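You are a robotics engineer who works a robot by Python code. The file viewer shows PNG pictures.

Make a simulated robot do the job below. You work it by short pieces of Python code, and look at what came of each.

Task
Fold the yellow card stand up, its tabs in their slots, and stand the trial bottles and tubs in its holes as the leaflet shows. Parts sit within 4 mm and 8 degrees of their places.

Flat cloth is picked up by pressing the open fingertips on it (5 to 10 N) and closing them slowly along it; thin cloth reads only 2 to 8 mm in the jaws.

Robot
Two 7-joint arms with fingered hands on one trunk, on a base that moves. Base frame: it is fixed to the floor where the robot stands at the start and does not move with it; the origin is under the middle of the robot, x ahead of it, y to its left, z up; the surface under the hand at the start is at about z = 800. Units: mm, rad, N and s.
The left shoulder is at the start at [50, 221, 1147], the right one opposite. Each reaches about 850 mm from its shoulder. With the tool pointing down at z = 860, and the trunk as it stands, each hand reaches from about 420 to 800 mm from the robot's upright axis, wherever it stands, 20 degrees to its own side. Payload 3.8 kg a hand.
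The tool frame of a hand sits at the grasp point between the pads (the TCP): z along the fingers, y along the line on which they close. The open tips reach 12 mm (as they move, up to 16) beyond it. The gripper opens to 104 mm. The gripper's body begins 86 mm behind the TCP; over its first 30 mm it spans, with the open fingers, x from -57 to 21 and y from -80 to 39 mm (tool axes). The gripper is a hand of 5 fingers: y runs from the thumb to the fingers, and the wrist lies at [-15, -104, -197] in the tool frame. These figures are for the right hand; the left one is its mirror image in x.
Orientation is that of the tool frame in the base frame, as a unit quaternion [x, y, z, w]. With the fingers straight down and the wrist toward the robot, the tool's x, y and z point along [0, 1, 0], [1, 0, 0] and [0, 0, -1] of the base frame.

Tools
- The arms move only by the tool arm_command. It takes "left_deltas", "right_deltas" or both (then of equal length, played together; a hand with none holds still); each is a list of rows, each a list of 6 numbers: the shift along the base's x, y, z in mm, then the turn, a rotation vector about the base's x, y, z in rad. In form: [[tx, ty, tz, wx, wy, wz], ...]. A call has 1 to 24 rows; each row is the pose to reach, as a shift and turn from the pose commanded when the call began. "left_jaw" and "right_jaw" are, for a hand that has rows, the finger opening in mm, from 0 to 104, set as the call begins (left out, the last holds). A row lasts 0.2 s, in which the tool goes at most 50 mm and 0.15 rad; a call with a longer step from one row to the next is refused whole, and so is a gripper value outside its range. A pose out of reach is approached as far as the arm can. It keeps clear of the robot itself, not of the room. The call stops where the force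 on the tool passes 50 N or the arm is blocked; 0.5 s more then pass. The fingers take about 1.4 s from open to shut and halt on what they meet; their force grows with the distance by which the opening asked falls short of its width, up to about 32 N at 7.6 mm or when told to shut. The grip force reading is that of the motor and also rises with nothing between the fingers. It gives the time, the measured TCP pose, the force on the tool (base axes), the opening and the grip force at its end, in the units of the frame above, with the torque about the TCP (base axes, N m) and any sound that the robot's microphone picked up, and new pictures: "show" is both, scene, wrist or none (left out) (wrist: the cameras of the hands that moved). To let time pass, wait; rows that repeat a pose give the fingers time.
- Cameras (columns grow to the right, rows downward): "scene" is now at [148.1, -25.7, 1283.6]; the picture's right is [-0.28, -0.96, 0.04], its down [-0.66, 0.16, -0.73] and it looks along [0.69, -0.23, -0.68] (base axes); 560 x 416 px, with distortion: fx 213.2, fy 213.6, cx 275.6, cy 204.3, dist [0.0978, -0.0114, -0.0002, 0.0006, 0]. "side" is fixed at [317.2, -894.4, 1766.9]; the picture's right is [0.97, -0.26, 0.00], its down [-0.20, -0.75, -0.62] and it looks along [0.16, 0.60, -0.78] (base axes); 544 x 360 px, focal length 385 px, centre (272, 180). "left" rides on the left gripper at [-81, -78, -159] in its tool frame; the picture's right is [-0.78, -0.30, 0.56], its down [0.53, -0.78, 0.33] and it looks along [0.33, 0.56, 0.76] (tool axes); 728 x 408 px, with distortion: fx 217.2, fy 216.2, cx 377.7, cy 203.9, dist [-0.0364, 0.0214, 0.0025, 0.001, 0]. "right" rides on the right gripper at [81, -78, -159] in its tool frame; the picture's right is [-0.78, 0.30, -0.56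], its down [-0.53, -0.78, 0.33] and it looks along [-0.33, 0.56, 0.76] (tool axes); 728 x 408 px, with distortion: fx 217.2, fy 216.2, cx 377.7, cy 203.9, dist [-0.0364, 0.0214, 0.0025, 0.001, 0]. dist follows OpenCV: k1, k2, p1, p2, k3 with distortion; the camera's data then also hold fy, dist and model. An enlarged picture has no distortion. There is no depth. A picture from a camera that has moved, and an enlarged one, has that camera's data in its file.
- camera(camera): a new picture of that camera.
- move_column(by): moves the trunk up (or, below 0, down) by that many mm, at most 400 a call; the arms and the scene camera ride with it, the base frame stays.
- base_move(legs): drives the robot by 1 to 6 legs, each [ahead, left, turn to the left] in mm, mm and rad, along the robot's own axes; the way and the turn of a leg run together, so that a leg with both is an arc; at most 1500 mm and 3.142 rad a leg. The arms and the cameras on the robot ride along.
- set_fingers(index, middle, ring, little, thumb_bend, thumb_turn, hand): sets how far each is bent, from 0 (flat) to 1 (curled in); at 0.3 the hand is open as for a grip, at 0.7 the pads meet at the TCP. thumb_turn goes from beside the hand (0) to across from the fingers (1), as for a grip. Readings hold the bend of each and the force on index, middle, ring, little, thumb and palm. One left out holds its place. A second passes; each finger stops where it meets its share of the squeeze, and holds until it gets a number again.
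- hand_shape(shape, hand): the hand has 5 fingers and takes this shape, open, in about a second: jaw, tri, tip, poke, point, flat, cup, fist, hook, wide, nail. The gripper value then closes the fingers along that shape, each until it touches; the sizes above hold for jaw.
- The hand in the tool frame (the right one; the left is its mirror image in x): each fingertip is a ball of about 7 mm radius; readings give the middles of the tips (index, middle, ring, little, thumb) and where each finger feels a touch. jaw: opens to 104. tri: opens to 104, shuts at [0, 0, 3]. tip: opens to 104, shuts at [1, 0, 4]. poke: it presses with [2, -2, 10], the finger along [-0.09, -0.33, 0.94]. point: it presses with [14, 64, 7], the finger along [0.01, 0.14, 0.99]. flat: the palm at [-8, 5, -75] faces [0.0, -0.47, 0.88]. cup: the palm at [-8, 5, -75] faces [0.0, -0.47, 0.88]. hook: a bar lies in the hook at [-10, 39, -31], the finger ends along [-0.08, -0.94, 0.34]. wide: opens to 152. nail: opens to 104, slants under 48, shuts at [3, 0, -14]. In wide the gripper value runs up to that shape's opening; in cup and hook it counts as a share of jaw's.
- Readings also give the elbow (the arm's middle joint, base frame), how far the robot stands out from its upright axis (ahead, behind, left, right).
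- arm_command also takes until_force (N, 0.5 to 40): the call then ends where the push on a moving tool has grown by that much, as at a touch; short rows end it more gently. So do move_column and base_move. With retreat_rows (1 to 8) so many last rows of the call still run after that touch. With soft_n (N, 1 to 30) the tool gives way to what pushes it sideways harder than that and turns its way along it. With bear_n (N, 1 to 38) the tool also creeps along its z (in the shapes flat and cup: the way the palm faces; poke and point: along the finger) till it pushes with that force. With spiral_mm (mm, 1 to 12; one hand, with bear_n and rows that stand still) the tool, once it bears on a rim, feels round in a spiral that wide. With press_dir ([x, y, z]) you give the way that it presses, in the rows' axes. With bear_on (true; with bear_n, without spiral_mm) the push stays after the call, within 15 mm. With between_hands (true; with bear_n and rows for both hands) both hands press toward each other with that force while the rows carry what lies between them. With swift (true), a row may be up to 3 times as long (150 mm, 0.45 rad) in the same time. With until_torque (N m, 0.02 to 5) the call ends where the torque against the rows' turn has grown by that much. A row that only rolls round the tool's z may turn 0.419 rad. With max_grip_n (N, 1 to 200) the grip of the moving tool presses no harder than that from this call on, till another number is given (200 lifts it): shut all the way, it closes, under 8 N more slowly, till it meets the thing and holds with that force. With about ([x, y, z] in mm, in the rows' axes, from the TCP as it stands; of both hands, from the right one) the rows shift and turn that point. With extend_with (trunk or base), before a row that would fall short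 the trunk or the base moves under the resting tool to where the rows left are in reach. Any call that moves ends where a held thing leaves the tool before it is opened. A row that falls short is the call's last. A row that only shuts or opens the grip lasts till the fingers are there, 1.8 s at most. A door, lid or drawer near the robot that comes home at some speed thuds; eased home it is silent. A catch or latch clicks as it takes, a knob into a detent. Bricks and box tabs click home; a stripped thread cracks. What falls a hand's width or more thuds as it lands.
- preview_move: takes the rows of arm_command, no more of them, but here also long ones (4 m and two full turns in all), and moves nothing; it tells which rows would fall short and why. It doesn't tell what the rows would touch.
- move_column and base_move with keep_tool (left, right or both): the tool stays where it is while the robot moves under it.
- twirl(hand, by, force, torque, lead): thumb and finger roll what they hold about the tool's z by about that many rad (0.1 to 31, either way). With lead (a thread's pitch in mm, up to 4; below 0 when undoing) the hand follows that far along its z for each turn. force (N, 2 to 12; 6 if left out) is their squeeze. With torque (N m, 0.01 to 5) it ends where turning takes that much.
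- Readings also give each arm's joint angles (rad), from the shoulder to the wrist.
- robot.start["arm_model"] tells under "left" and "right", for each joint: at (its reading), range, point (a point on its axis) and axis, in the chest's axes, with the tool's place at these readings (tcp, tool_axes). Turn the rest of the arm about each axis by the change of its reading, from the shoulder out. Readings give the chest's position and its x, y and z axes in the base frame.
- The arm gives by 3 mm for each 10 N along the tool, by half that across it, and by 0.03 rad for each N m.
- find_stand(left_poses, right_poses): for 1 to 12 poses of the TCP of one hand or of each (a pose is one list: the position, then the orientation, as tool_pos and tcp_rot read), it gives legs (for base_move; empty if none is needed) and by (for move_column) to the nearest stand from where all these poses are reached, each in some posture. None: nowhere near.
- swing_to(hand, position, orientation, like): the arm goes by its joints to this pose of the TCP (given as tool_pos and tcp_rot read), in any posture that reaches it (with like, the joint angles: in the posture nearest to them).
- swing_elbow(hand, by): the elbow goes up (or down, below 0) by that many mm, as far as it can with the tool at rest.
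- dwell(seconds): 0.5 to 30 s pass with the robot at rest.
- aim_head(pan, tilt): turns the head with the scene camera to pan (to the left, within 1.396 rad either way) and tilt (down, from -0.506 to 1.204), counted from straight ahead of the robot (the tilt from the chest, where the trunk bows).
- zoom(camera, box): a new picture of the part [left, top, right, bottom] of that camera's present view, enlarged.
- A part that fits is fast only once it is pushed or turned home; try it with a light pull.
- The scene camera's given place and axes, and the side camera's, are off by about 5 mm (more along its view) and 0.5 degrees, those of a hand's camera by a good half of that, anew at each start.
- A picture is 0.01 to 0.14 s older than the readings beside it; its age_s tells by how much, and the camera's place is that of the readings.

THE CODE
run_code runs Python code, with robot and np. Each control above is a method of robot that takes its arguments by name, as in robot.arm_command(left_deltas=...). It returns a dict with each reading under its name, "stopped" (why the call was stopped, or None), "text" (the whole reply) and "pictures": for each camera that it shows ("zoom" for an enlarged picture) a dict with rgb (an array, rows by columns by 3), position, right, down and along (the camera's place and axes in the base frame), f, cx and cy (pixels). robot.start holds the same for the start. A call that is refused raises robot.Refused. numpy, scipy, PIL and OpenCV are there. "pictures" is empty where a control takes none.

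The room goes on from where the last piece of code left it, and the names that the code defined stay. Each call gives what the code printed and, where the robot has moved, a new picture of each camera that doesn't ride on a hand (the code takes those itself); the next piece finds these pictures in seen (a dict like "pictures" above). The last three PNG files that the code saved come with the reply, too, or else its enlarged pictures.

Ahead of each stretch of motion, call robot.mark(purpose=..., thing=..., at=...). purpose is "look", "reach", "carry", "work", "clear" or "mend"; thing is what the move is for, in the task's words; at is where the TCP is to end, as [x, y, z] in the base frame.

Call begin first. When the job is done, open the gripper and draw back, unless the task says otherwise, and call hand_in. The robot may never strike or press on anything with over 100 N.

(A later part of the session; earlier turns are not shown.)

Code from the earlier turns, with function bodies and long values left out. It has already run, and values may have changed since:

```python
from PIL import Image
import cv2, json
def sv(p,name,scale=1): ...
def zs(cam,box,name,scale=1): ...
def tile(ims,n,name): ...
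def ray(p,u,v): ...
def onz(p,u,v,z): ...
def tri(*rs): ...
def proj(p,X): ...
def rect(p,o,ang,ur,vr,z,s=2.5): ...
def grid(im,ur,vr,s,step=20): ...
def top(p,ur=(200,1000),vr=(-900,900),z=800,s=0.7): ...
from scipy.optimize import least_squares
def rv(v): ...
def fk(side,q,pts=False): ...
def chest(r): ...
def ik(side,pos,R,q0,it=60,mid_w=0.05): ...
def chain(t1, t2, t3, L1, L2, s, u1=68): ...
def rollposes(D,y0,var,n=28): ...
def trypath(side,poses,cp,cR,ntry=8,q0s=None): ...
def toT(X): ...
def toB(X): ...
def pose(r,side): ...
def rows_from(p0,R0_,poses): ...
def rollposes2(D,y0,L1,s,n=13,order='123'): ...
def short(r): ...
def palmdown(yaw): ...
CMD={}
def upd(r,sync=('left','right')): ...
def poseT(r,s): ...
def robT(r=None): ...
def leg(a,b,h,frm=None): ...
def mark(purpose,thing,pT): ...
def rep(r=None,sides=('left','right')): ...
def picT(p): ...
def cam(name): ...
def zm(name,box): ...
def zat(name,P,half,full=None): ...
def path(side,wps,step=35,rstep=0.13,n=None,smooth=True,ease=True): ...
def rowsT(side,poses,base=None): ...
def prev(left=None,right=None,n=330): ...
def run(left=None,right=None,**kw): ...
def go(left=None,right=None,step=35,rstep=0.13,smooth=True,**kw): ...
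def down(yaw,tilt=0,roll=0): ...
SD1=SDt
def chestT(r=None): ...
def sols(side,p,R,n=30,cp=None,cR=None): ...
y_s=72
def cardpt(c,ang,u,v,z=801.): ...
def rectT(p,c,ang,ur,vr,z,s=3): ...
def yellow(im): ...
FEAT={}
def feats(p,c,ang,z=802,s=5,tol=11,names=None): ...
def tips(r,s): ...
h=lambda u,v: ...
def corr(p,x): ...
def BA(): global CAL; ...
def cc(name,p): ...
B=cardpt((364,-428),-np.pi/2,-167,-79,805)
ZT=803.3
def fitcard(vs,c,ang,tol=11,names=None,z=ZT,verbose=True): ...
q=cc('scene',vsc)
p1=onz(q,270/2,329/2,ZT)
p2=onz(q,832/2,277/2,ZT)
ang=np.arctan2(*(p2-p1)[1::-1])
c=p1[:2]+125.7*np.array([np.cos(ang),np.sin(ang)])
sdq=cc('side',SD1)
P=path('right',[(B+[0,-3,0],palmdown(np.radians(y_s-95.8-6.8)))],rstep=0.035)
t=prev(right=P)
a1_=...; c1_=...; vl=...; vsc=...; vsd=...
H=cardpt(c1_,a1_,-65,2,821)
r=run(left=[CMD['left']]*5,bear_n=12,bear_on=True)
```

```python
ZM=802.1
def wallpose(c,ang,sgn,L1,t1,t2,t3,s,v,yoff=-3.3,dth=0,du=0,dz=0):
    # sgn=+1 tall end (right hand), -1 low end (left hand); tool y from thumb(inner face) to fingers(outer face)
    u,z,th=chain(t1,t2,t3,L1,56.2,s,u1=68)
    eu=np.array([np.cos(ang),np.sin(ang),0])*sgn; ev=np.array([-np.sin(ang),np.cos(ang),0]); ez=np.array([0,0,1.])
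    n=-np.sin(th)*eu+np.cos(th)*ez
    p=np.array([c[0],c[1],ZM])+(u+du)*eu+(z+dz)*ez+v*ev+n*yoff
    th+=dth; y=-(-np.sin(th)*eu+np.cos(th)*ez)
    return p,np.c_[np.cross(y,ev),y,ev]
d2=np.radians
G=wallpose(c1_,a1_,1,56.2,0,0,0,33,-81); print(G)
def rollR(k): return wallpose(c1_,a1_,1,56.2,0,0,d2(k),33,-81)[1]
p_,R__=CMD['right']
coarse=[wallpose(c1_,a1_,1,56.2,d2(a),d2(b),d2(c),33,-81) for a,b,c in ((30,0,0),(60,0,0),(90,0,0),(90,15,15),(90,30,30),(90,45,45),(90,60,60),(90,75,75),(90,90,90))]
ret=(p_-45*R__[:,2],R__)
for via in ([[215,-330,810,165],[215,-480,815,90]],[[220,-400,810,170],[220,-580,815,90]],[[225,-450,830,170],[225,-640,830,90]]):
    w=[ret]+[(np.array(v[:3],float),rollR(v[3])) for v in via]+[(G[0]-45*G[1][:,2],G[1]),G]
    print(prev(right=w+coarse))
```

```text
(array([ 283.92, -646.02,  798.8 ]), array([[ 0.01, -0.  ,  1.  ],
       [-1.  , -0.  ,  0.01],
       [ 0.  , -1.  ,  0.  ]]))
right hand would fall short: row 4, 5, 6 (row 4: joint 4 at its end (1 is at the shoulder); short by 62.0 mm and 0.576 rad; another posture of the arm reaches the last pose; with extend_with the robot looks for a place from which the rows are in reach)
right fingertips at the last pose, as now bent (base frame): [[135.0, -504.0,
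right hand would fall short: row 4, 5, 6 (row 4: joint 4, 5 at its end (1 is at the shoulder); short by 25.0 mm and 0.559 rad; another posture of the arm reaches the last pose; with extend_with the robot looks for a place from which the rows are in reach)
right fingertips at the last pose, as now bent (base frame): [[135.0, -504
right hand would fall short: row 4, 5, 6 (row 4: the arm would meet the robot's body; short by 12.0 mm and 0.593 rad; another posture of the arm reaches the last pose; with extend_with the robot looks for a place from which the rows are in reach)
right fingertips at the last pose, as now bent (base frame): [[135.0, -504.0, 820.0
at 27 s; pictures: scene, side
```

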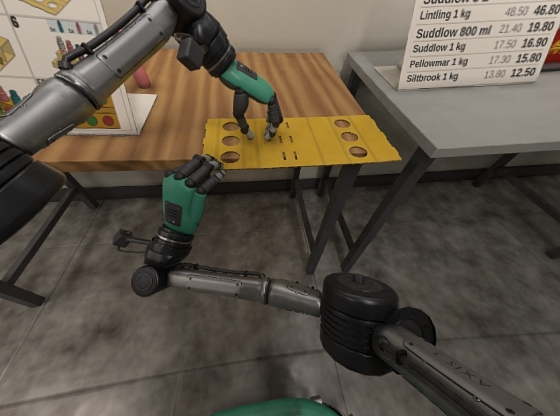

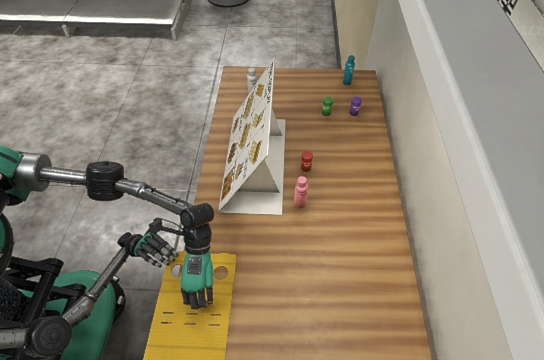

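```python
preG=(G[0]-40*G[1][:,2],G[1])
for nm,ps in (('pre',preG),('G',G),('30',coarse[0]),('90',coarse[2]),('180',coarse[5]),('270',coarse[8])):
    print(nm)
    for m,q,e in sols('right',*ps)[:7]: print('  ',round(m,2),q,e)
```

```text
pre
   0.06 [ 1.47  1.66 -1.35  2.46 -2.62  0.85  1.23] [-192.88 -849.17  972.41]
   0.06 [ 0.87  1.7  -0.77  2.46 -2.64  0.82  1.31] [-187.24 -848.01  992.42]
   0.06 [ 0.28  0.21  0.27  2.46 -2.79  1.46 -0.01] [-197.94 -625.04  682.82]
   0.06 [ 2.15  1.67 -2.02  2.46  0.53 -0.88 -1.98] [-197.48 -848.99  954.97]
   0.06 [ 1.58  1.66 -1.46  2.46  0.52 -0.86 -1.92] [-193.71 -849.22  969.57]
   0.06 [-0.8   1.46  0.94  2.46 -2.61  0.89  1.14] [-198.97 -848.65  948.63]
   0.06 [ 0.56  1.77 -0.49  2.46  0.47 -0.79 -1.74] [-180.37 -844.87 1014.95]
G
   0.19 [ 1.83  1.53 -1.67  2.32 -2.57  0.86  1.18] [-158.27 -846.24  960.  ]
   0.19 [ 0.96  1.52 -0.8   2.32 -2.57  0.88  1.14] [-160.77 -846.06  948.72]
   0.19 [ 0.48  1.44 -0.29  2.32 -2.56  0.93  1.06] [-165.52 -844.18  925.46]
   0.19 [ 2.14  1.53 -1.99  2.32  0.57 -0.86 -1.95] [-157.51 -846.2   963.55]
   0.19 [-0.48  1.64  0.62  2.32 -2.58  0.84  1.23] [-155.13 -845.86  973.29]
   0.19 [ 1.37  1.53 -1.21  2.32  0.57 -0.87 -1.98] [-159.44 -846.23  955.01]
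   0.19 [ 0.96  1.52 -0.79  2.32  0.57 -0.88 -2.  ] [-160.81 -846.07  948.76]
30
   0.13 [ 1.88  1.35 -1.54  2.39 -2.63  1.41  0.87] [-105.27 -833.62  962.04]
   0.13 [-0.02  2.31  0.23  2.39 -2.47  1.04  1.42] [ -94.58 -765.94 1143.91]
   0.13 [ 2.18  1.34 -1.86  2.39  0.54 -1.38 -2.22] [-104.42 -833.05  981.64]
   0.13 [ 1.41  1.32 -1.06  2.39  0.47 -1.45 -2.37] [-106.72 -831.63  930.39]
   0.13 [ 0.59  0.12  0.01  2.39 -0.21 -1.62  2.78] [-109.62 -591.82  691.01]
   0.13 [ 0.8   1.05 -0.4   2.39  0.31 -1.57 -2.66] [-110.01 -803.13  837.89]
   0.13 [-0.03  2.28  0.25  2.39  0.67 -1.06 -1.74] [ -95.12 -771.38 1137.53]
90
   0.27 [ 0.64 -0.02 -0.51  2.24  1.98  1.39 -0.92] [ -99.61 -534.14  692.96]
   0.26 [ 0.57 -0.15 -0.47  2.24 -1.23 -1.27  2.17] [-118.59 -499.59  691.61]
   0.1 [ 1.09  0.51 -0.89  2.24 -0.74 -1.91  2.58] [ -10.92 -677.69  779.19]
   0.05 [ 1.18  0.57 -0.97  2.24  2.48  1.96 -0.5 ] [  -1.29 -690.77  799.  ]
   0.0 [ 2.58  0.49 -2.27  2.24  0.59 -2.01 -2.47] [  28.14 -673.35 1110.71]
180
   0.37 [ 1.45  0.85 -1.61  2.15 -1.19 -1.49  1.84] [ -10.14 -753.84  863.16]
   0.37 [ 0.76  0.68 -0.9   2.15 -1.47 -1.03  1.72] [ -91.55 -719.86  749.98]
   0.37 [ 1.43  0.85 -1.59  2.15  1.95  1.48 -1.31] [ -11.7  -753.88  860.48]
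   0.37 [ 0.35  0.19 -0.45  2.15 -1.92 -0.49  1.82] [-181.67 -599.28  678.33]
   0.37 [ 0.78  0.69 -0.92  2.15  1.68  1.05 -1.42] [ -87.56 -723.07  754.49]
   0.36 [ 0.25 -0.04 -0.33  2.15  0.75  0.29 -0.99] [-208.84 -533.85  675.51]
   0.23 [ 0.21 -0.17 -0.27  2.15  0.25  0.23 -0.56] [-219.7  -497.24  681.15]
270
   0.23 [ 2.07  1.17 -2.14  2.29 -0.87 -0.62  0.68] [ -60.38 -814.11  968.12]
   0.23 [ 1.63  1.23 -1.68  2.29 -0.79 -0.51  0.49] [ -79.26 -820.06  925.58]
   0.23 [ 0.28 -0.04 -0.01  2.29 -2.24  0.88  0.85] [-199.17 -543.66  674.79]
   0.23 [ 0.87  1.13 -0.87  2.29 -0.46 -0.34 -0.05] [-113.69 -810.07  849.29]
   0.23 [ 0.58  0.96 -0.54  2.29  0.04 -0.3  -0.7 ] [-138.16 -785.63  796.16]
   0.23 [ 0.43  0.76 -0.35  2.29  0.5  -0.35 -1.31] [-159.52 -748.99  750.74]
   0.23 [ 0.32  0.44 -0.18  2.29  0.83 -0.55 -1.86] [-184.27 -674.63  700.1 ]
at 27 s; pictures: none, as the robot has not moved
```

```python
eu=np.array([np.cos(a1_),np.sin(a1_),0]);ev=np.array([-np.sin(a1_),np.cos(a1_),0])
def scoop(th0,hs,t1,gap=0):
    # TCP such that the index ball sits under the straight flap at 152 mm from crease 1
    R=rollR(th0); n=-np.sin(d2(t1))*eu+np.cos(d2(t1))*np.array([0,0,1.])
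    ball=wallpose(c1_,a1_,1,56.2,d2(t1),0,0,40,-77,yoff=0)[0]-n*(8.3+gap)
    return ball-R@np.array([6.3,hs,4.1]),R
for th0 in (40,50,60):
  g=scoop(th0,34,0,10)
  co=[wallpose(c1_,a1_,1,56.2,d2(a),d2(b),d2(c),33,-81) for a,b,c in ((th0,0,0),(75,0,0),(90,0,0),(90,15,15),(90,30,30),(90,45,45),(90,60,60),(90,75,75),(90,90,90))]
  for via in ([[228,-330,810,165],[228,-480,815,90]],[[228,-420,810,150]]):
    w=[(p_-40*R__[:,2],R__)]+[(np.array(v[:3],float),rollR(v[3])) for v in via]+[(g[0]-36*ev,g[1]),g,scoop(th0,34,th0/2),scoop(th0,34,th0)]
    print(th0,g[0],prev(right=w+co,n=170))
```

```text
40 [ 283.57 -626.34  805.8 ] ok
40 [ 283.57 -626.34  805.8 ] ok
50 [ 283.53 -622.93  800.83] ok
50 [ 283.53 -622.93  800.83] ok
60 [ 283.49 -620.43  795.34] ok
60 [ 283.49 -620.43  795.34] ok
at 27 s; pictures: scene, side
```

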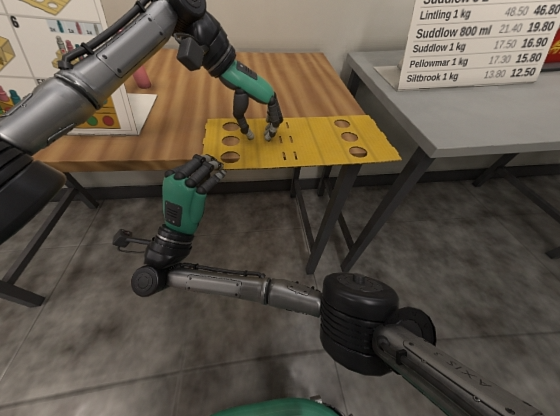

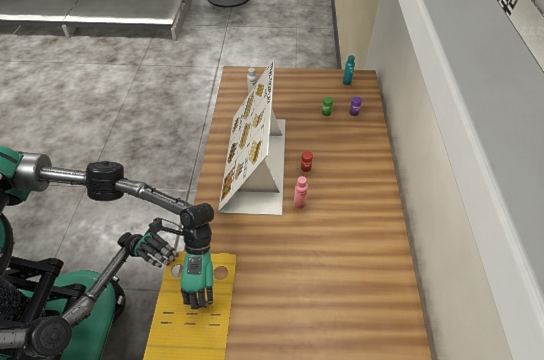

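```python
th0=45; g=scoop(th0,34,0,10)
w=[(p_-38*R__[:,2],R__),(np.array([228,-420,810.]),rollR(150)),(g[0]-36*ev,g[1])]
P=path('right',w,step=40,rstep=0.14); print(len(P))
t=prev(right=P[:24]); print(t)
if t=='ok':
    mark('clear','yellow card corner',w[0][0])
    r=run(right=[CMD['right']],right_jaw=54)
    mark('reach','tall flap of the card',g[0])
    r=run(right=P); rep(r); print(r['right_fingertips'], r.get('left_still pressing with'))
    vsc=zm('scene',[220,70,450,240]); vl=zm('left',[340,80,620,408]); vsd=zm('side',[135,230,325,358]); vr_=cam('right')
    c1_,a1_=fitcard([('scene',vsc),('left',vl),('side',vsd),('right',vr_)],c1_,a1_)
    sv(vsc,'a.png',2); sv(cam('left'),'b.png',1.6); sv(vr_,'c.png',1.6)
```

```text
20
ok
t 34.2 stopped None robT [-314.76 -334.43    0.  ] chest [-329.6, -244.8, 982.2] [ 0.89 -0.28 -0.37]
  left pT [ 364.06 -366.12  814.  ] z [ 0.  0. -1.] y [-0. -1.  0.] F [ 2.09  0.05 12.1 ] M [ 0.22  0.05 -0.02] w 37.1 g 0.1 ff [2.7, 0.6, 0.0, 0.1, 9.2, 0.0] 
    q [1.806, 0.066, -0.984, 0.726, 1.578, -1.473, -0.986] elbow [  93.79 -117.78  943.8 ]
  right pT [ 246.41 -625.36  804.  ] z [1.   0.02 0.  ] y [ 0.01 -0.71 -0.7 ] F [-0.25  0.44 -0.4 ] M [-0.02  0.03  0.01] w 52.8 g 0.0 ff [0.0, 0.0, 0.0, 0.0, 0.1, 0.0] 
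    q [0.302, 0.675, -0.232, 2.447, 2.843, 1.484, 0.089] elbow [-186.42 -732.67  735.5 ]
[[6.4, 34.1, 4.3], [-11.0, 33.9, 4.0], [-27.9, 33.2, -0.5], [-43.4, 36.9, -11.9], [-0.2, -34.4, 2.7]] 12
   scene {'hF0': (-0.5, 0.0), 'sF0': (-0.6, -0.4), 'hF1': (-0.5, 0.3), 'hN1': (-0.2, -0.4), 'sN1': (-0.3, 0.1), 'sF1': (-0.5, -0.1), 'hF2': (-0.2, 0.3), 'hN2': (-0.3, -0.5), 'sN2': (-0.2, -0.6), 'sF2': (-0.7, -0.7)}
   left {'hN0': (1.1, 0.8), 'hF0': (1.4, 0.3), 'hN1': (0.9, 0.8), 'hF1': (1.1, 0.2), 'hN2': (0.9, 0.3), 'sN2': (0.9, -0.6), 'sF2': (0.6, -0.7)}
   side {'sN0': (-0.8, -0.4), 'sF0': (-0.7, -0.1), 'sN1': (-0.6, -0.0), 'sF1': (-0.9, 0.0), 'sF2': (-0.7, -0.9), 'sN2': (-0.3, -0.7)}
   right {}
card [ 360.38 -432.59] -89.72940517743552
at 34 s; pictures: scene, side, a.png, b.png, c.png
```

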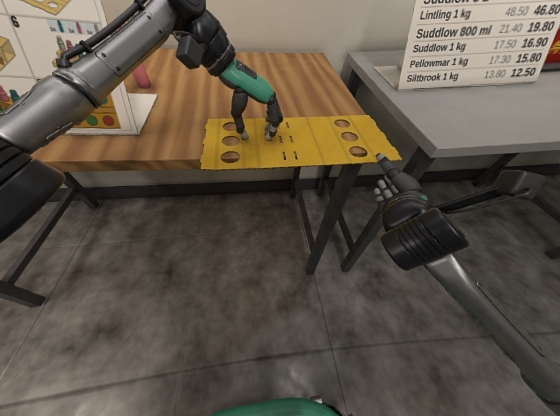

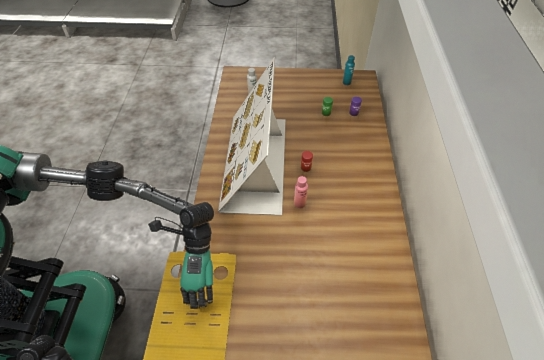

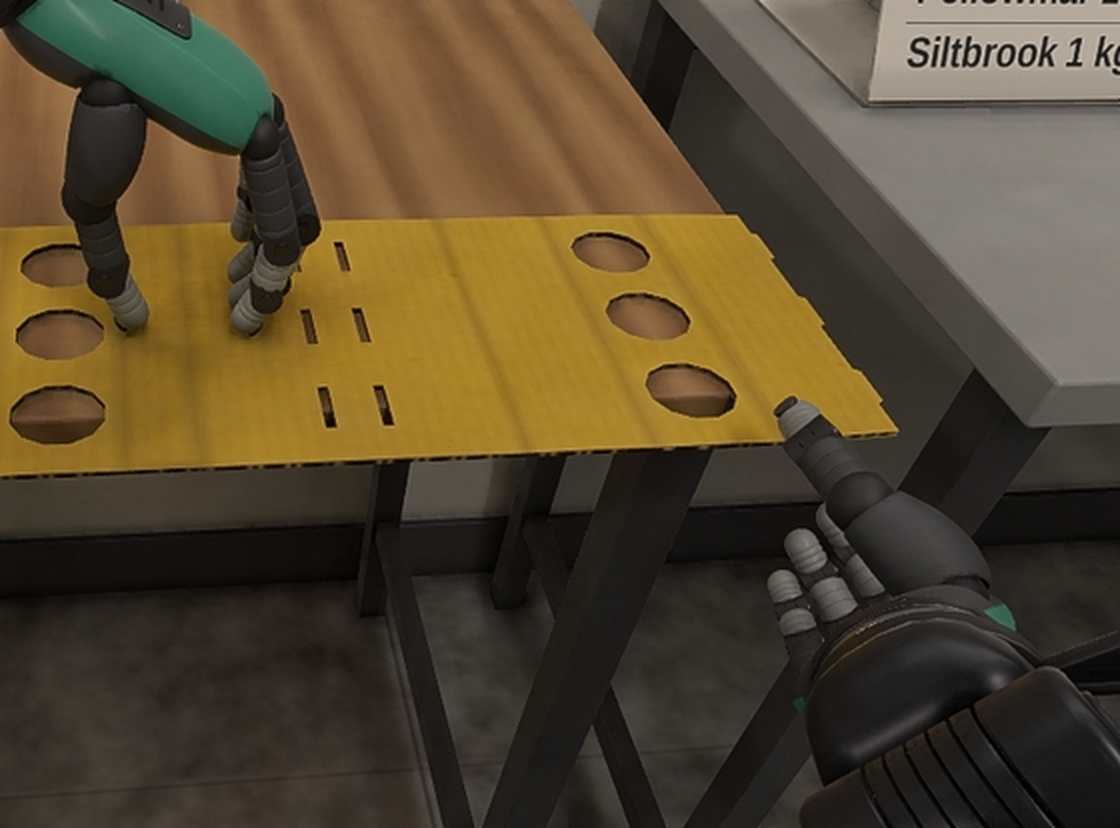

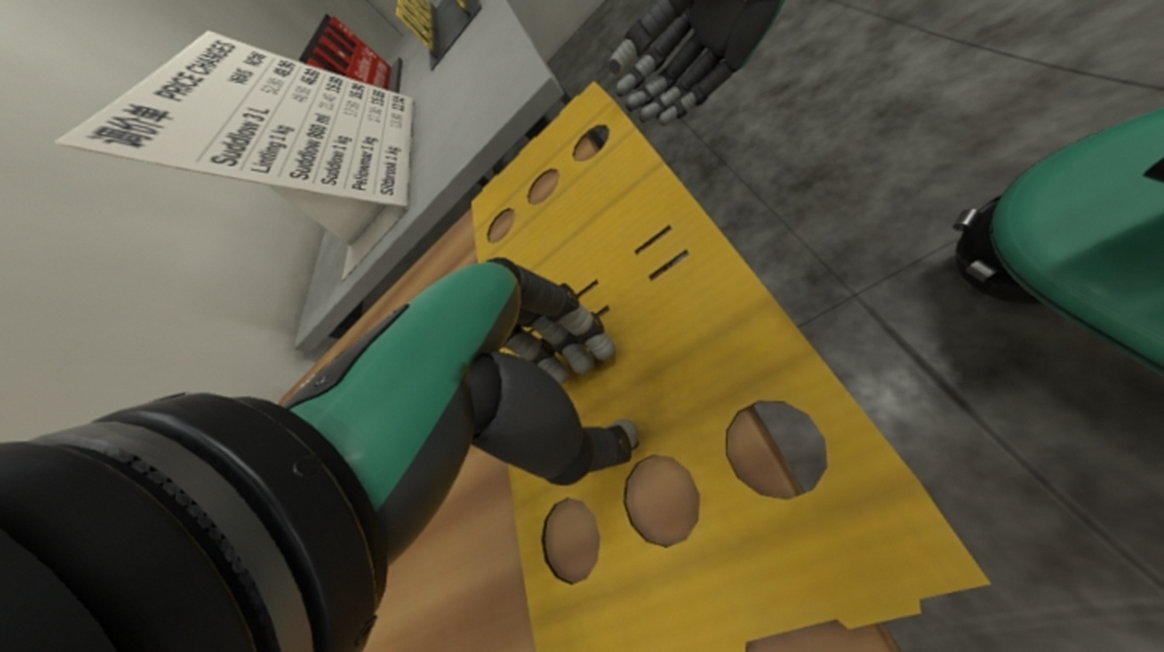

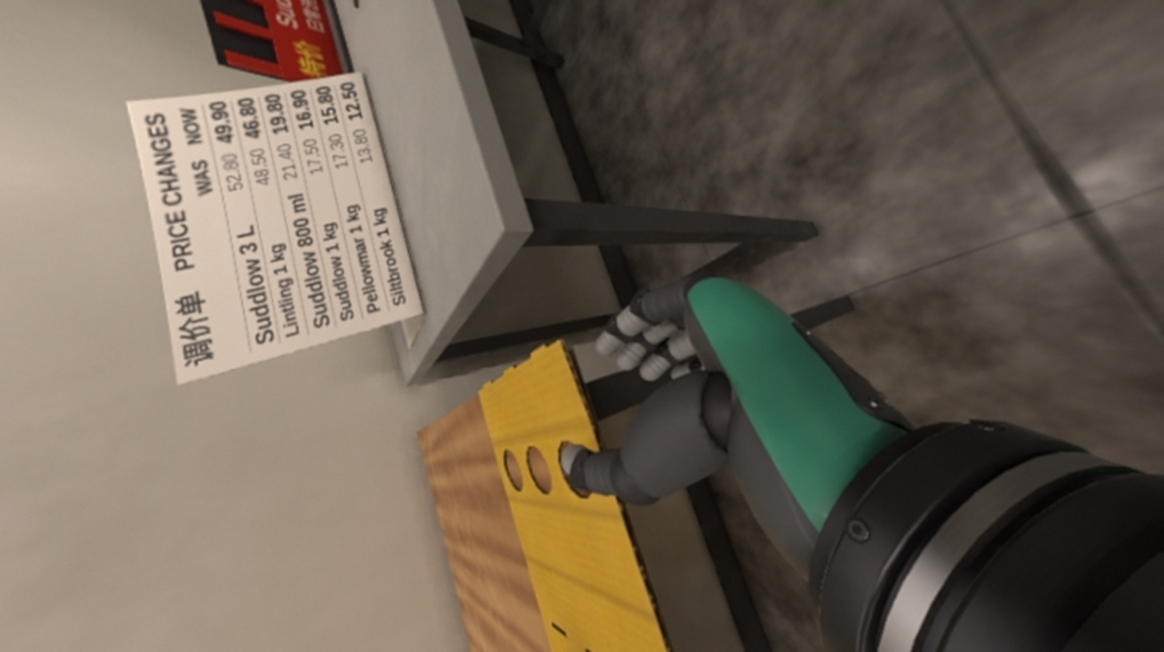

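```python
eu=np.array([np.cos(a1_),np.sin(a1_),0]);ev=np.array([-np.sin(a1_),np.cos(a1_),0])
g=scoop(th0,34,0,8)
P=path('right',[g],step=16)+[scoop(th0,34,t) for t in np.linspace(0,45,10)]
t=prev(right=P); print(t)
if t=='ok':
    mark('work','tall flap of the card',P[-1][0])
    r=run(right=P+[P[-1]]); rep(r); print(r['right_fingertips'], r.get('right_touch'), r.get('right_mean force'))
    sv(zm('scene',[220,30,450,200]),'a.png',2); sv(cam('left'),'b.png',1.6); sv(cam('right'),'c.png',1.6)
```

```text
ok
t 37.3 stopped None robT [-314.76 -334.43    0.  ] chest [-329.9, -244.7, 982.8] [ 0.89 -0.28 -0.37]
  left pT [ 363.13 -367.16  815.8 ] z [-0.   -0.02 -1.  ] y [ 0.   -1.    0.02] F [-0.5   1.21 11.8 ] M [-0.22  0.1   0.  ] w 35.2 g 0.1 ff [10.2, 1.5, 0.0, 0.1, 0.7, 0.0] 
    q [1.799, 0.07, -0.977, 0.73, 1.585, -1.468, -0.988] elbow [  91.68 -116.15  943.9 ]
  right pT [ 278.71 -585.64  924.1 ] z [ 1.    0.01 -0.  ] y [ 0.   -0.71 -0.7 ] F [-0.39 -0.76 -0.8 ] M [-0.03 -0.02  0.01] w 53.2 g 0.1 ff [0.6, 0.5, 0.5, 0.1, 0.1, 0.0] 
    q [0.749, 0.182, -0.239, 2.382, 2.691, 1.773, -0.445] elbow [ -67.62 -600.59  709.3 ]
[[6.1, 33.2, 4.0], [-11.3, 34.5, 3.6], [-27.6, 35.2, -0.3], [-43.4, 36.9, -11.9], [-0.2, -34.4, 2.7]] [[6.3, 26.9, 3.8], [-10.8, 28.5, 4.0], [-28.3, 28.7, -0.1], None, None] None
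at 37 s; pictures: scene, side, a.png, b.png, c.png
```

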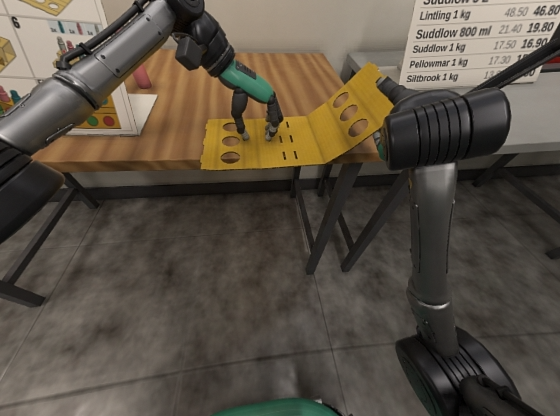

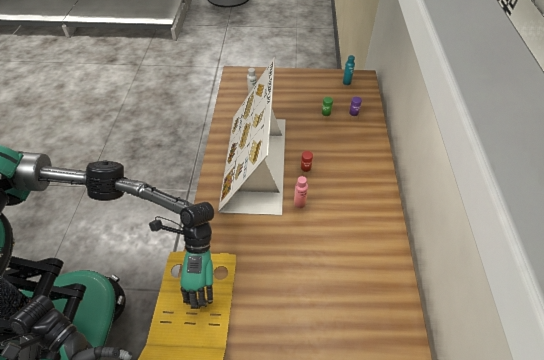

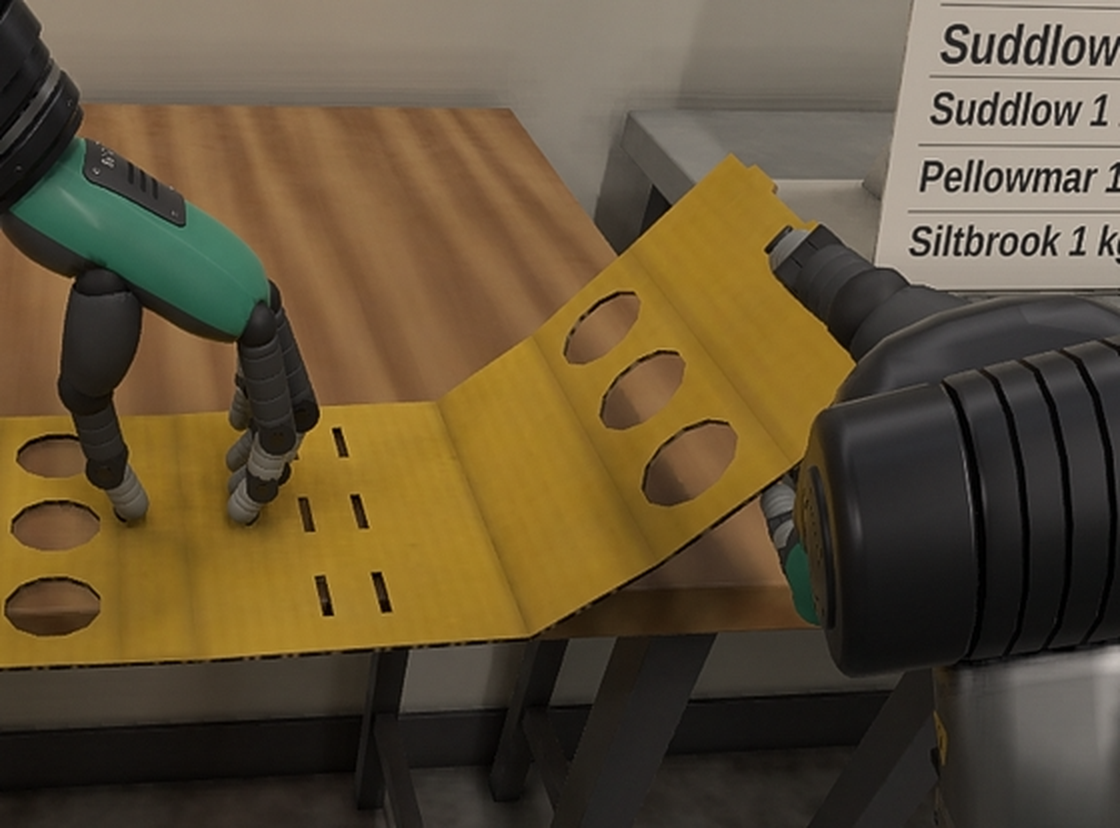

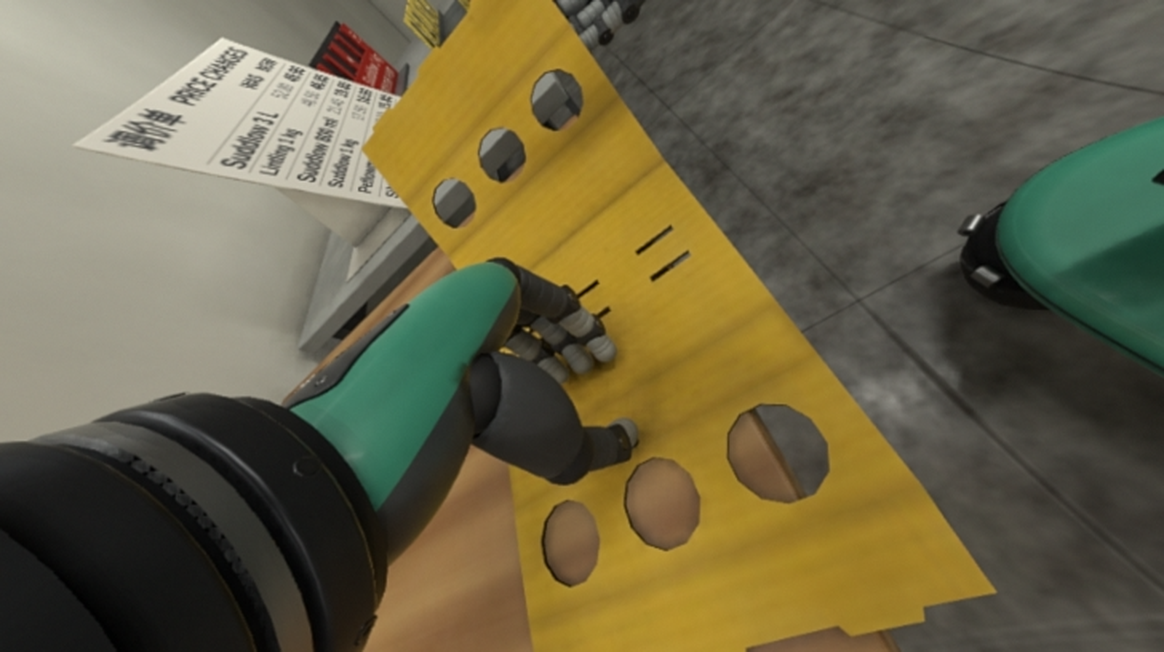

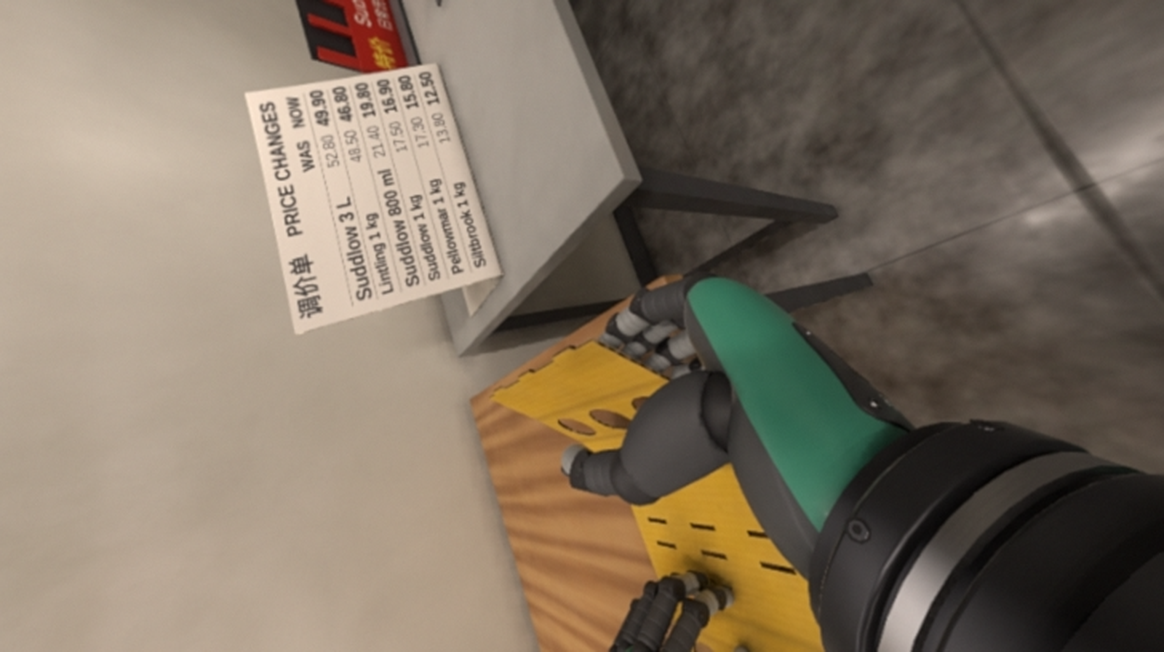

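```python
TH=2.3
LT=(56.2,56.2,54.0);LL=(30.0,56.2,28.0)
def frames(x):
    # x: cx,cy,ang, t1,t2,t3, l1,l2,l3 (deg), dz, pitch, roll -> per panel (origin, dir, normal), ev
    Rb=rv([0,0,d2(x[2])])@rv([0,-d2(x[10]),0])@rv([d2(x[11]),0,0]); eu_,ev_,ez_=Rb.T; c=np.array([x[0],x[1],ZM+x[9]])
    F={'B':(c,eu_,ez_)}
    for nm,sg,L,ts in (('T',1,LT,x[3:6]),('L',-1,LL,x[6:9])):
        o=c+sg*68*eu_+HO*ez_; th=0
        for i in range(3):
            th+=d2(ts[i]); d=sg*eu_*np.cos(th)+ez_*np.sin(th); n=-sg*eu_*np.sin(th)+ez_*np.cos(th)
            F[nm+str(i+1)]=(o-HO*n,d,n); o=o+L[i]*d
    return F,ev_
HO=0.0
def mp(x,pan,s,v,face=1):
    F,ev_=frames(x); o,d,n=F[pan]; return o+s*d+v*ev_+face*TH/2*n
def outlines():
    O={}
    O['B']=[[(-68,-95),(68,-95),(68,95),(-68,95)]]+[[(u-2.4,v-14),(u+2.4,v-14),(u+2.4,v+14),(u-2.4,v+14)] for u in (-12.4,12.4) for v in (-60,0,60)]
    for nm,L in (('T',LT),('L',LL)):
        O[nm+'1']=[[(0,-95),(L[0],-95),(L[0],95),(0,95)]]
        O[nm+'2']=[[(0,-95),(L[1],-95),(L[1],95),(0,95)]]+[[(27.8+20*np.cos(k*np.pi/6+np.pi/12)*1.0,v+20*np.sin(k*np.pi/6+np.pi/12)) for k in range(12)] for v in (-58,0,58)]
        e=[(0,-95),(L[2],-92)]
        for v in (-60,0,60): e+=[(L[2],v-13.5),(L[2]+3,v-11.5),(L[2]+3,v+11.5),(L[2],v+13.5)]
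        O[nm+'3']=[e+[(L[2],92),(0,95)]]
    return O
OUT=outlines()
def overlay(cn,p,x,scale=2,pans=None,extra=()):
    q=cc(cn,p); im=np.array(Image.fromarray(p['rgb']).resize((p['rgb'].shape[1]*scale,p['rgb'].shape[0]*scale),Image.LANCZOS))
    F,ev_=frames(x)
    for pan,polys in OUT.items():
        if pans and pan not in pans: continue
        o,d,n=F[pan]; face=1 if (q['position']-o)@n>0 else -1
        for poly in polys:
            P=np.array(poly+[poly[0]],float); P=np.vstack([np.linspace(a,b,6) for a,b in zip(P[:-1],P[1:])])
            X=o+P[:,:1]*d+P[:,1:]*ev_+face*TH/2*n
            uv=(proj(q,X)+0.5)*scale-0.5
            cv2.polylines(im,[np.round(uv*16).astype(np.int32)],False,(0,80,255),1,cv2.LINE_AA,4)
    for X in extra:
        uv=(proj(q,X)+0.5)*scale-0.5; cv2.circle(im,tuple(np.round(uv).astype(int)),3,(255,0,0),-1)
    return im
def fitpts(obs,x0,free,pri=None):
    x0=np.array(x0,float)
    def res(y):
        x=x0.copy();x[free]=y
        e=[(proj(cc(cn,p),mp(x,*m))-h(*uv)) for cn,p,m,uv in obs]
        return np.r_[np.ravel(e),(y-x0[free])/(np.array(pri) if pri is not None else 100)]
    s=least_squares(res,x0[free],loss='soft_l1'); x=x0.copy();x[free]=s.x
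    print('resid',res(s.x)[:2*len(obs)].reshape(-1,2).round(1).tolist()); return x
vsc=zm('scene',[220,30,450,200])
obs=[('scene',vsc,m,uv) for m,uv in ((('B',68,95),(439,402)),(('B',68,-95),(528,635)),(('T1',56.2,95),(535,335)),(('T1',56.2,-95),(658,564)),(('T2',56.2,95),(628,252)),(('T2',56.2,-95),(791,468)),(('T3',54,92),(732,154)),
  (('T2',27.8,58),(602,328)),(('T2',27.8,0),(642,390)),(('T2',27.8,-58),(689,463)),(('B',12.4,60),(340,442)),(('B',12.4,0),(360,511)),(('B',12.4,-60),(381,591)),(('B',-12.4,-60),(324,595)),(('L2',27.8,-58),(52,606)),(('L2',27.8,0),(55,525)))]
X=np.array([c1_[0],c1_[1],np.degrees(a1_),38,8,2,0,0,0,0,0,0.])
X=fitpts(obs,X,[0,1,2,3,4,5,10]); print(X)
Image.fromarray(overlay('scene',vsc,X)).save('a.png'); Image.fromarray(overlay('left',cam('left'),X)).save('b.png'); Image.fromarray(overlay('right',zm('right',[270,170,530,400]),X)).save('c.png')
```

```text
resid [[-0.7, -0.3], [0.2, 0.4], [-0.9, 0.3], [-1.0, -0.3], [1.2, -1.0], [-0.0, -0.2], [-0.0, 0.0], [-0.0, 0.8], [-0.5, 0.9], [-1.1, 0.8], [0.8, -0.1], [-0.0, -0.2], [0.1, -0.1], [-0.1, -0.4], [1.6, 0.2], [1.9, 0.6]]
[ 363.42 -433.16  -90.21   35.89    8.83    4.49    0.      0.      0.      0.      1.8     0.  ]
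at 37 s; pictures: a.png, b.png, c.png
```

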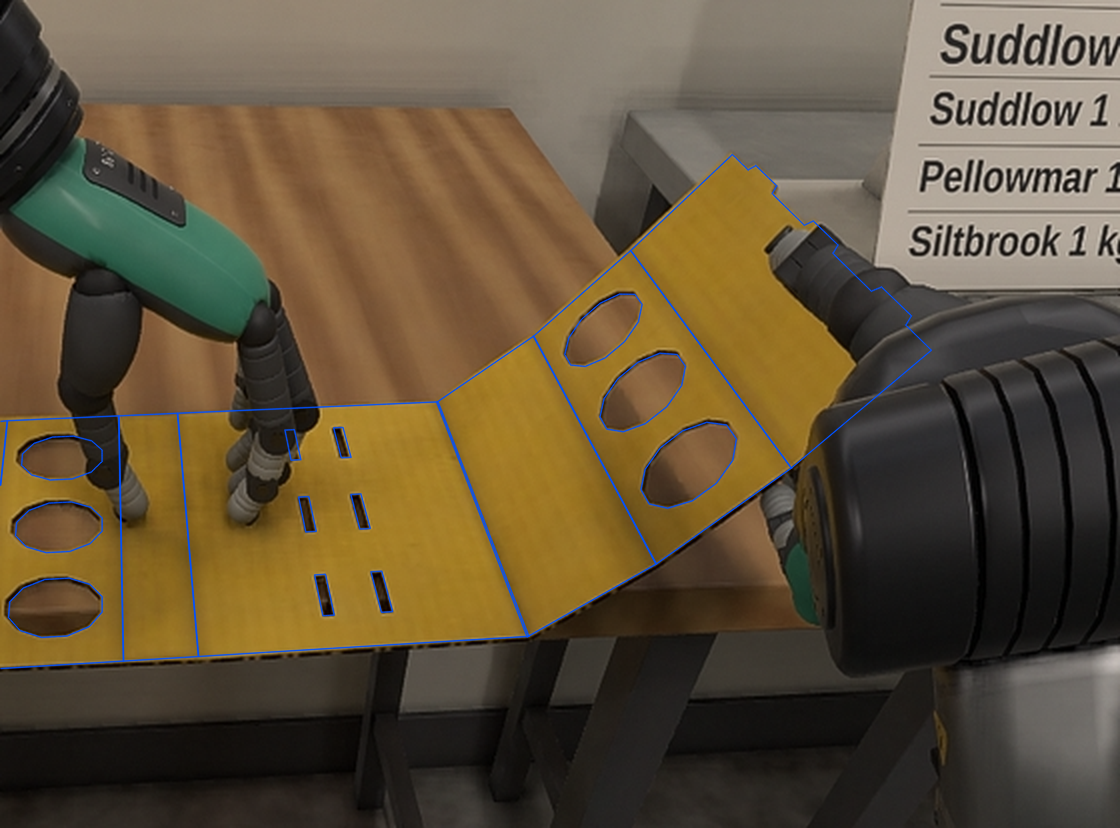

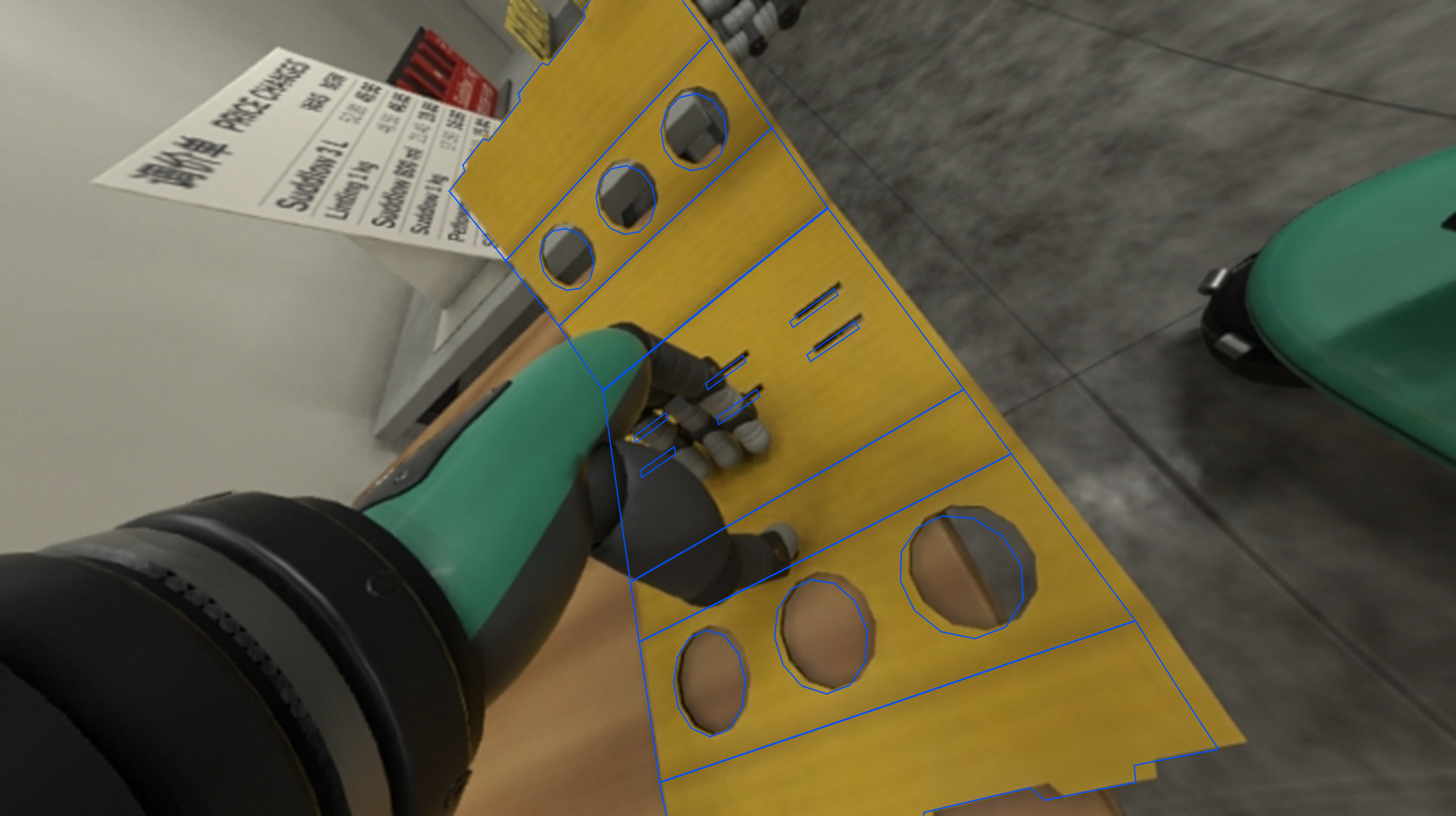

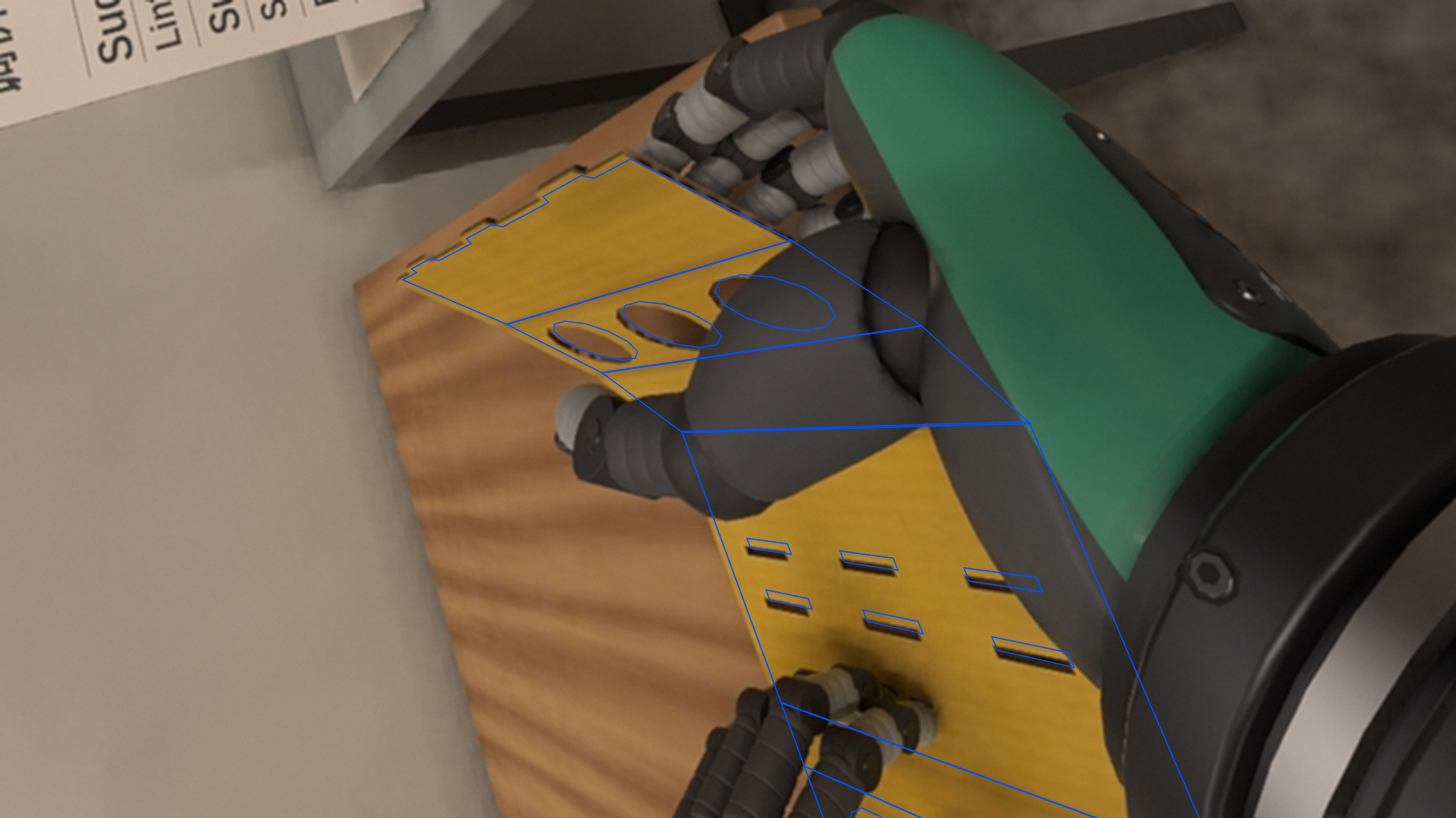

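```python
def scoop2(t1,lead=4,back=0):
    R=rollR(t1+lead); n=-np.sin(d2(t1))*eu+np.cos(d2(t1))*np.array([0,0,1.])
    ball=wallpose(c1_,a1_,1,56.2,d2(t1),0,0,39.5,-76,yoff=0)[0]-n*(8.3+back)
    return ball-R@np.array([6.3,33.5,4.1]),R
ts=list(np.linspace(45,112,13)[1:])
P=[scoop2(t,lead=4*min(1,(t-45)/15)) for t in ts]
Pend=wallpose(c1_,a1_,1,56.2,d2(90),0,0,33,-80)
P2=[scoop2(112)]+[scoop2(t,lead=l) for t,l in ((106,5),(100,5),(94,6),(88,7),(83,8))]+[Pend]
t=prev(right=P+P2); print(t); print(P[-1][0],P2[-2][0],Pend[0])
if t=='ok':
    mark('work','yellow card base',CMD['left'][0])
    r=run(left=[CMD['left']]*3,bear_n=20,bear_on=True); rep(r,['left'])
    mark('work','back wall of the card',P[-1][0])
    r=run(right=P); rep(r); print(r['right_fingertips'], r.get('right_touch'))
    vsc=zm('scene',[190,10,420,180]); sv(vsc,'a.png',2); vl=cam('left'); sv(vl,'b.png',2); vr_=cam('right'); sv(vr_,'c.png',2)
```

```text
ok
[ 280.25 -424.41  925.7 ] [ 280.58 -494.33  944.97] [ 280.72 -504.26  947.5 ]
t 38.5 stopped None robT [-314.85 -334.47    0.  ] chest [-331.3, -243.5, 985.1] [ 0.89 -0.28 -0.37]
  left pT [ 362.85 -366.93  815.7 ] z [-0.   -0.01 -1.  ] y [ 0.   -1.    0.01] F [ 0.43  2.56 21.5 ] M [ 0.05  0.12 -0.03] w 35.3 g 0.0 ff [8.8, 1.4, 0.1, 0.1, 10.4, 0.1] 
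    q [1.803, 0.065, -0.981, 0.721, 1.578, -1.47, -0.99] elbow [  91.97 -115.43  946.  ]
t 42.2 stopped None robT [-314.85 -334.47    0.  ] chest [-331.4, -244.0, 984.7] [ 0.89 -0.28 -0.37]
  left pT [ 362.64 -368.89  815.2 ] z [ 0.   -0.01 -1.  ] y [-0.   -1.    0.01] F [-1.15 -1.95 20.  ] M [0.35 0.1  0.  ] w 36.1 g 0.0 ff [3.7, 0.0, 0.0, 0.0, 16.2, 0.0] 
    q [1.805, 0.063, -0.983, 0.726, 1.576, -1.47, -0.986] elbow [  91.97 -115.43  946.  ]
  right pT [ 280.24 -425.63  927.7 ] z [ 1. -0.  0.] y [-0.   -0.9   0.44] F [-0.3  -1.67 -0.3 ] M [-0.04  0.02 -0.06] w 54.0 g 0.0 ff [0.3, 0.5, 0.0, 0.0, 0.1, 0.1] 
    q [0.932, 0.288, -0.969, 2.053, 1.915, 1.66, -0.904] elbow [ -34.41 -613.46  733.6 ]
[[6.4, 34.0, 4.3], [-11.9, 33.4, 3.4], [-27.3, 35.3, -0.2], [-43.4, 36.9, -11.9], [-0.2, -34.4, 2.7]] [None, [-10.8, 26.8, 4.9], None, None, None]
at 42 s; pictures: scene, side, a.png, b.png, c.png
```

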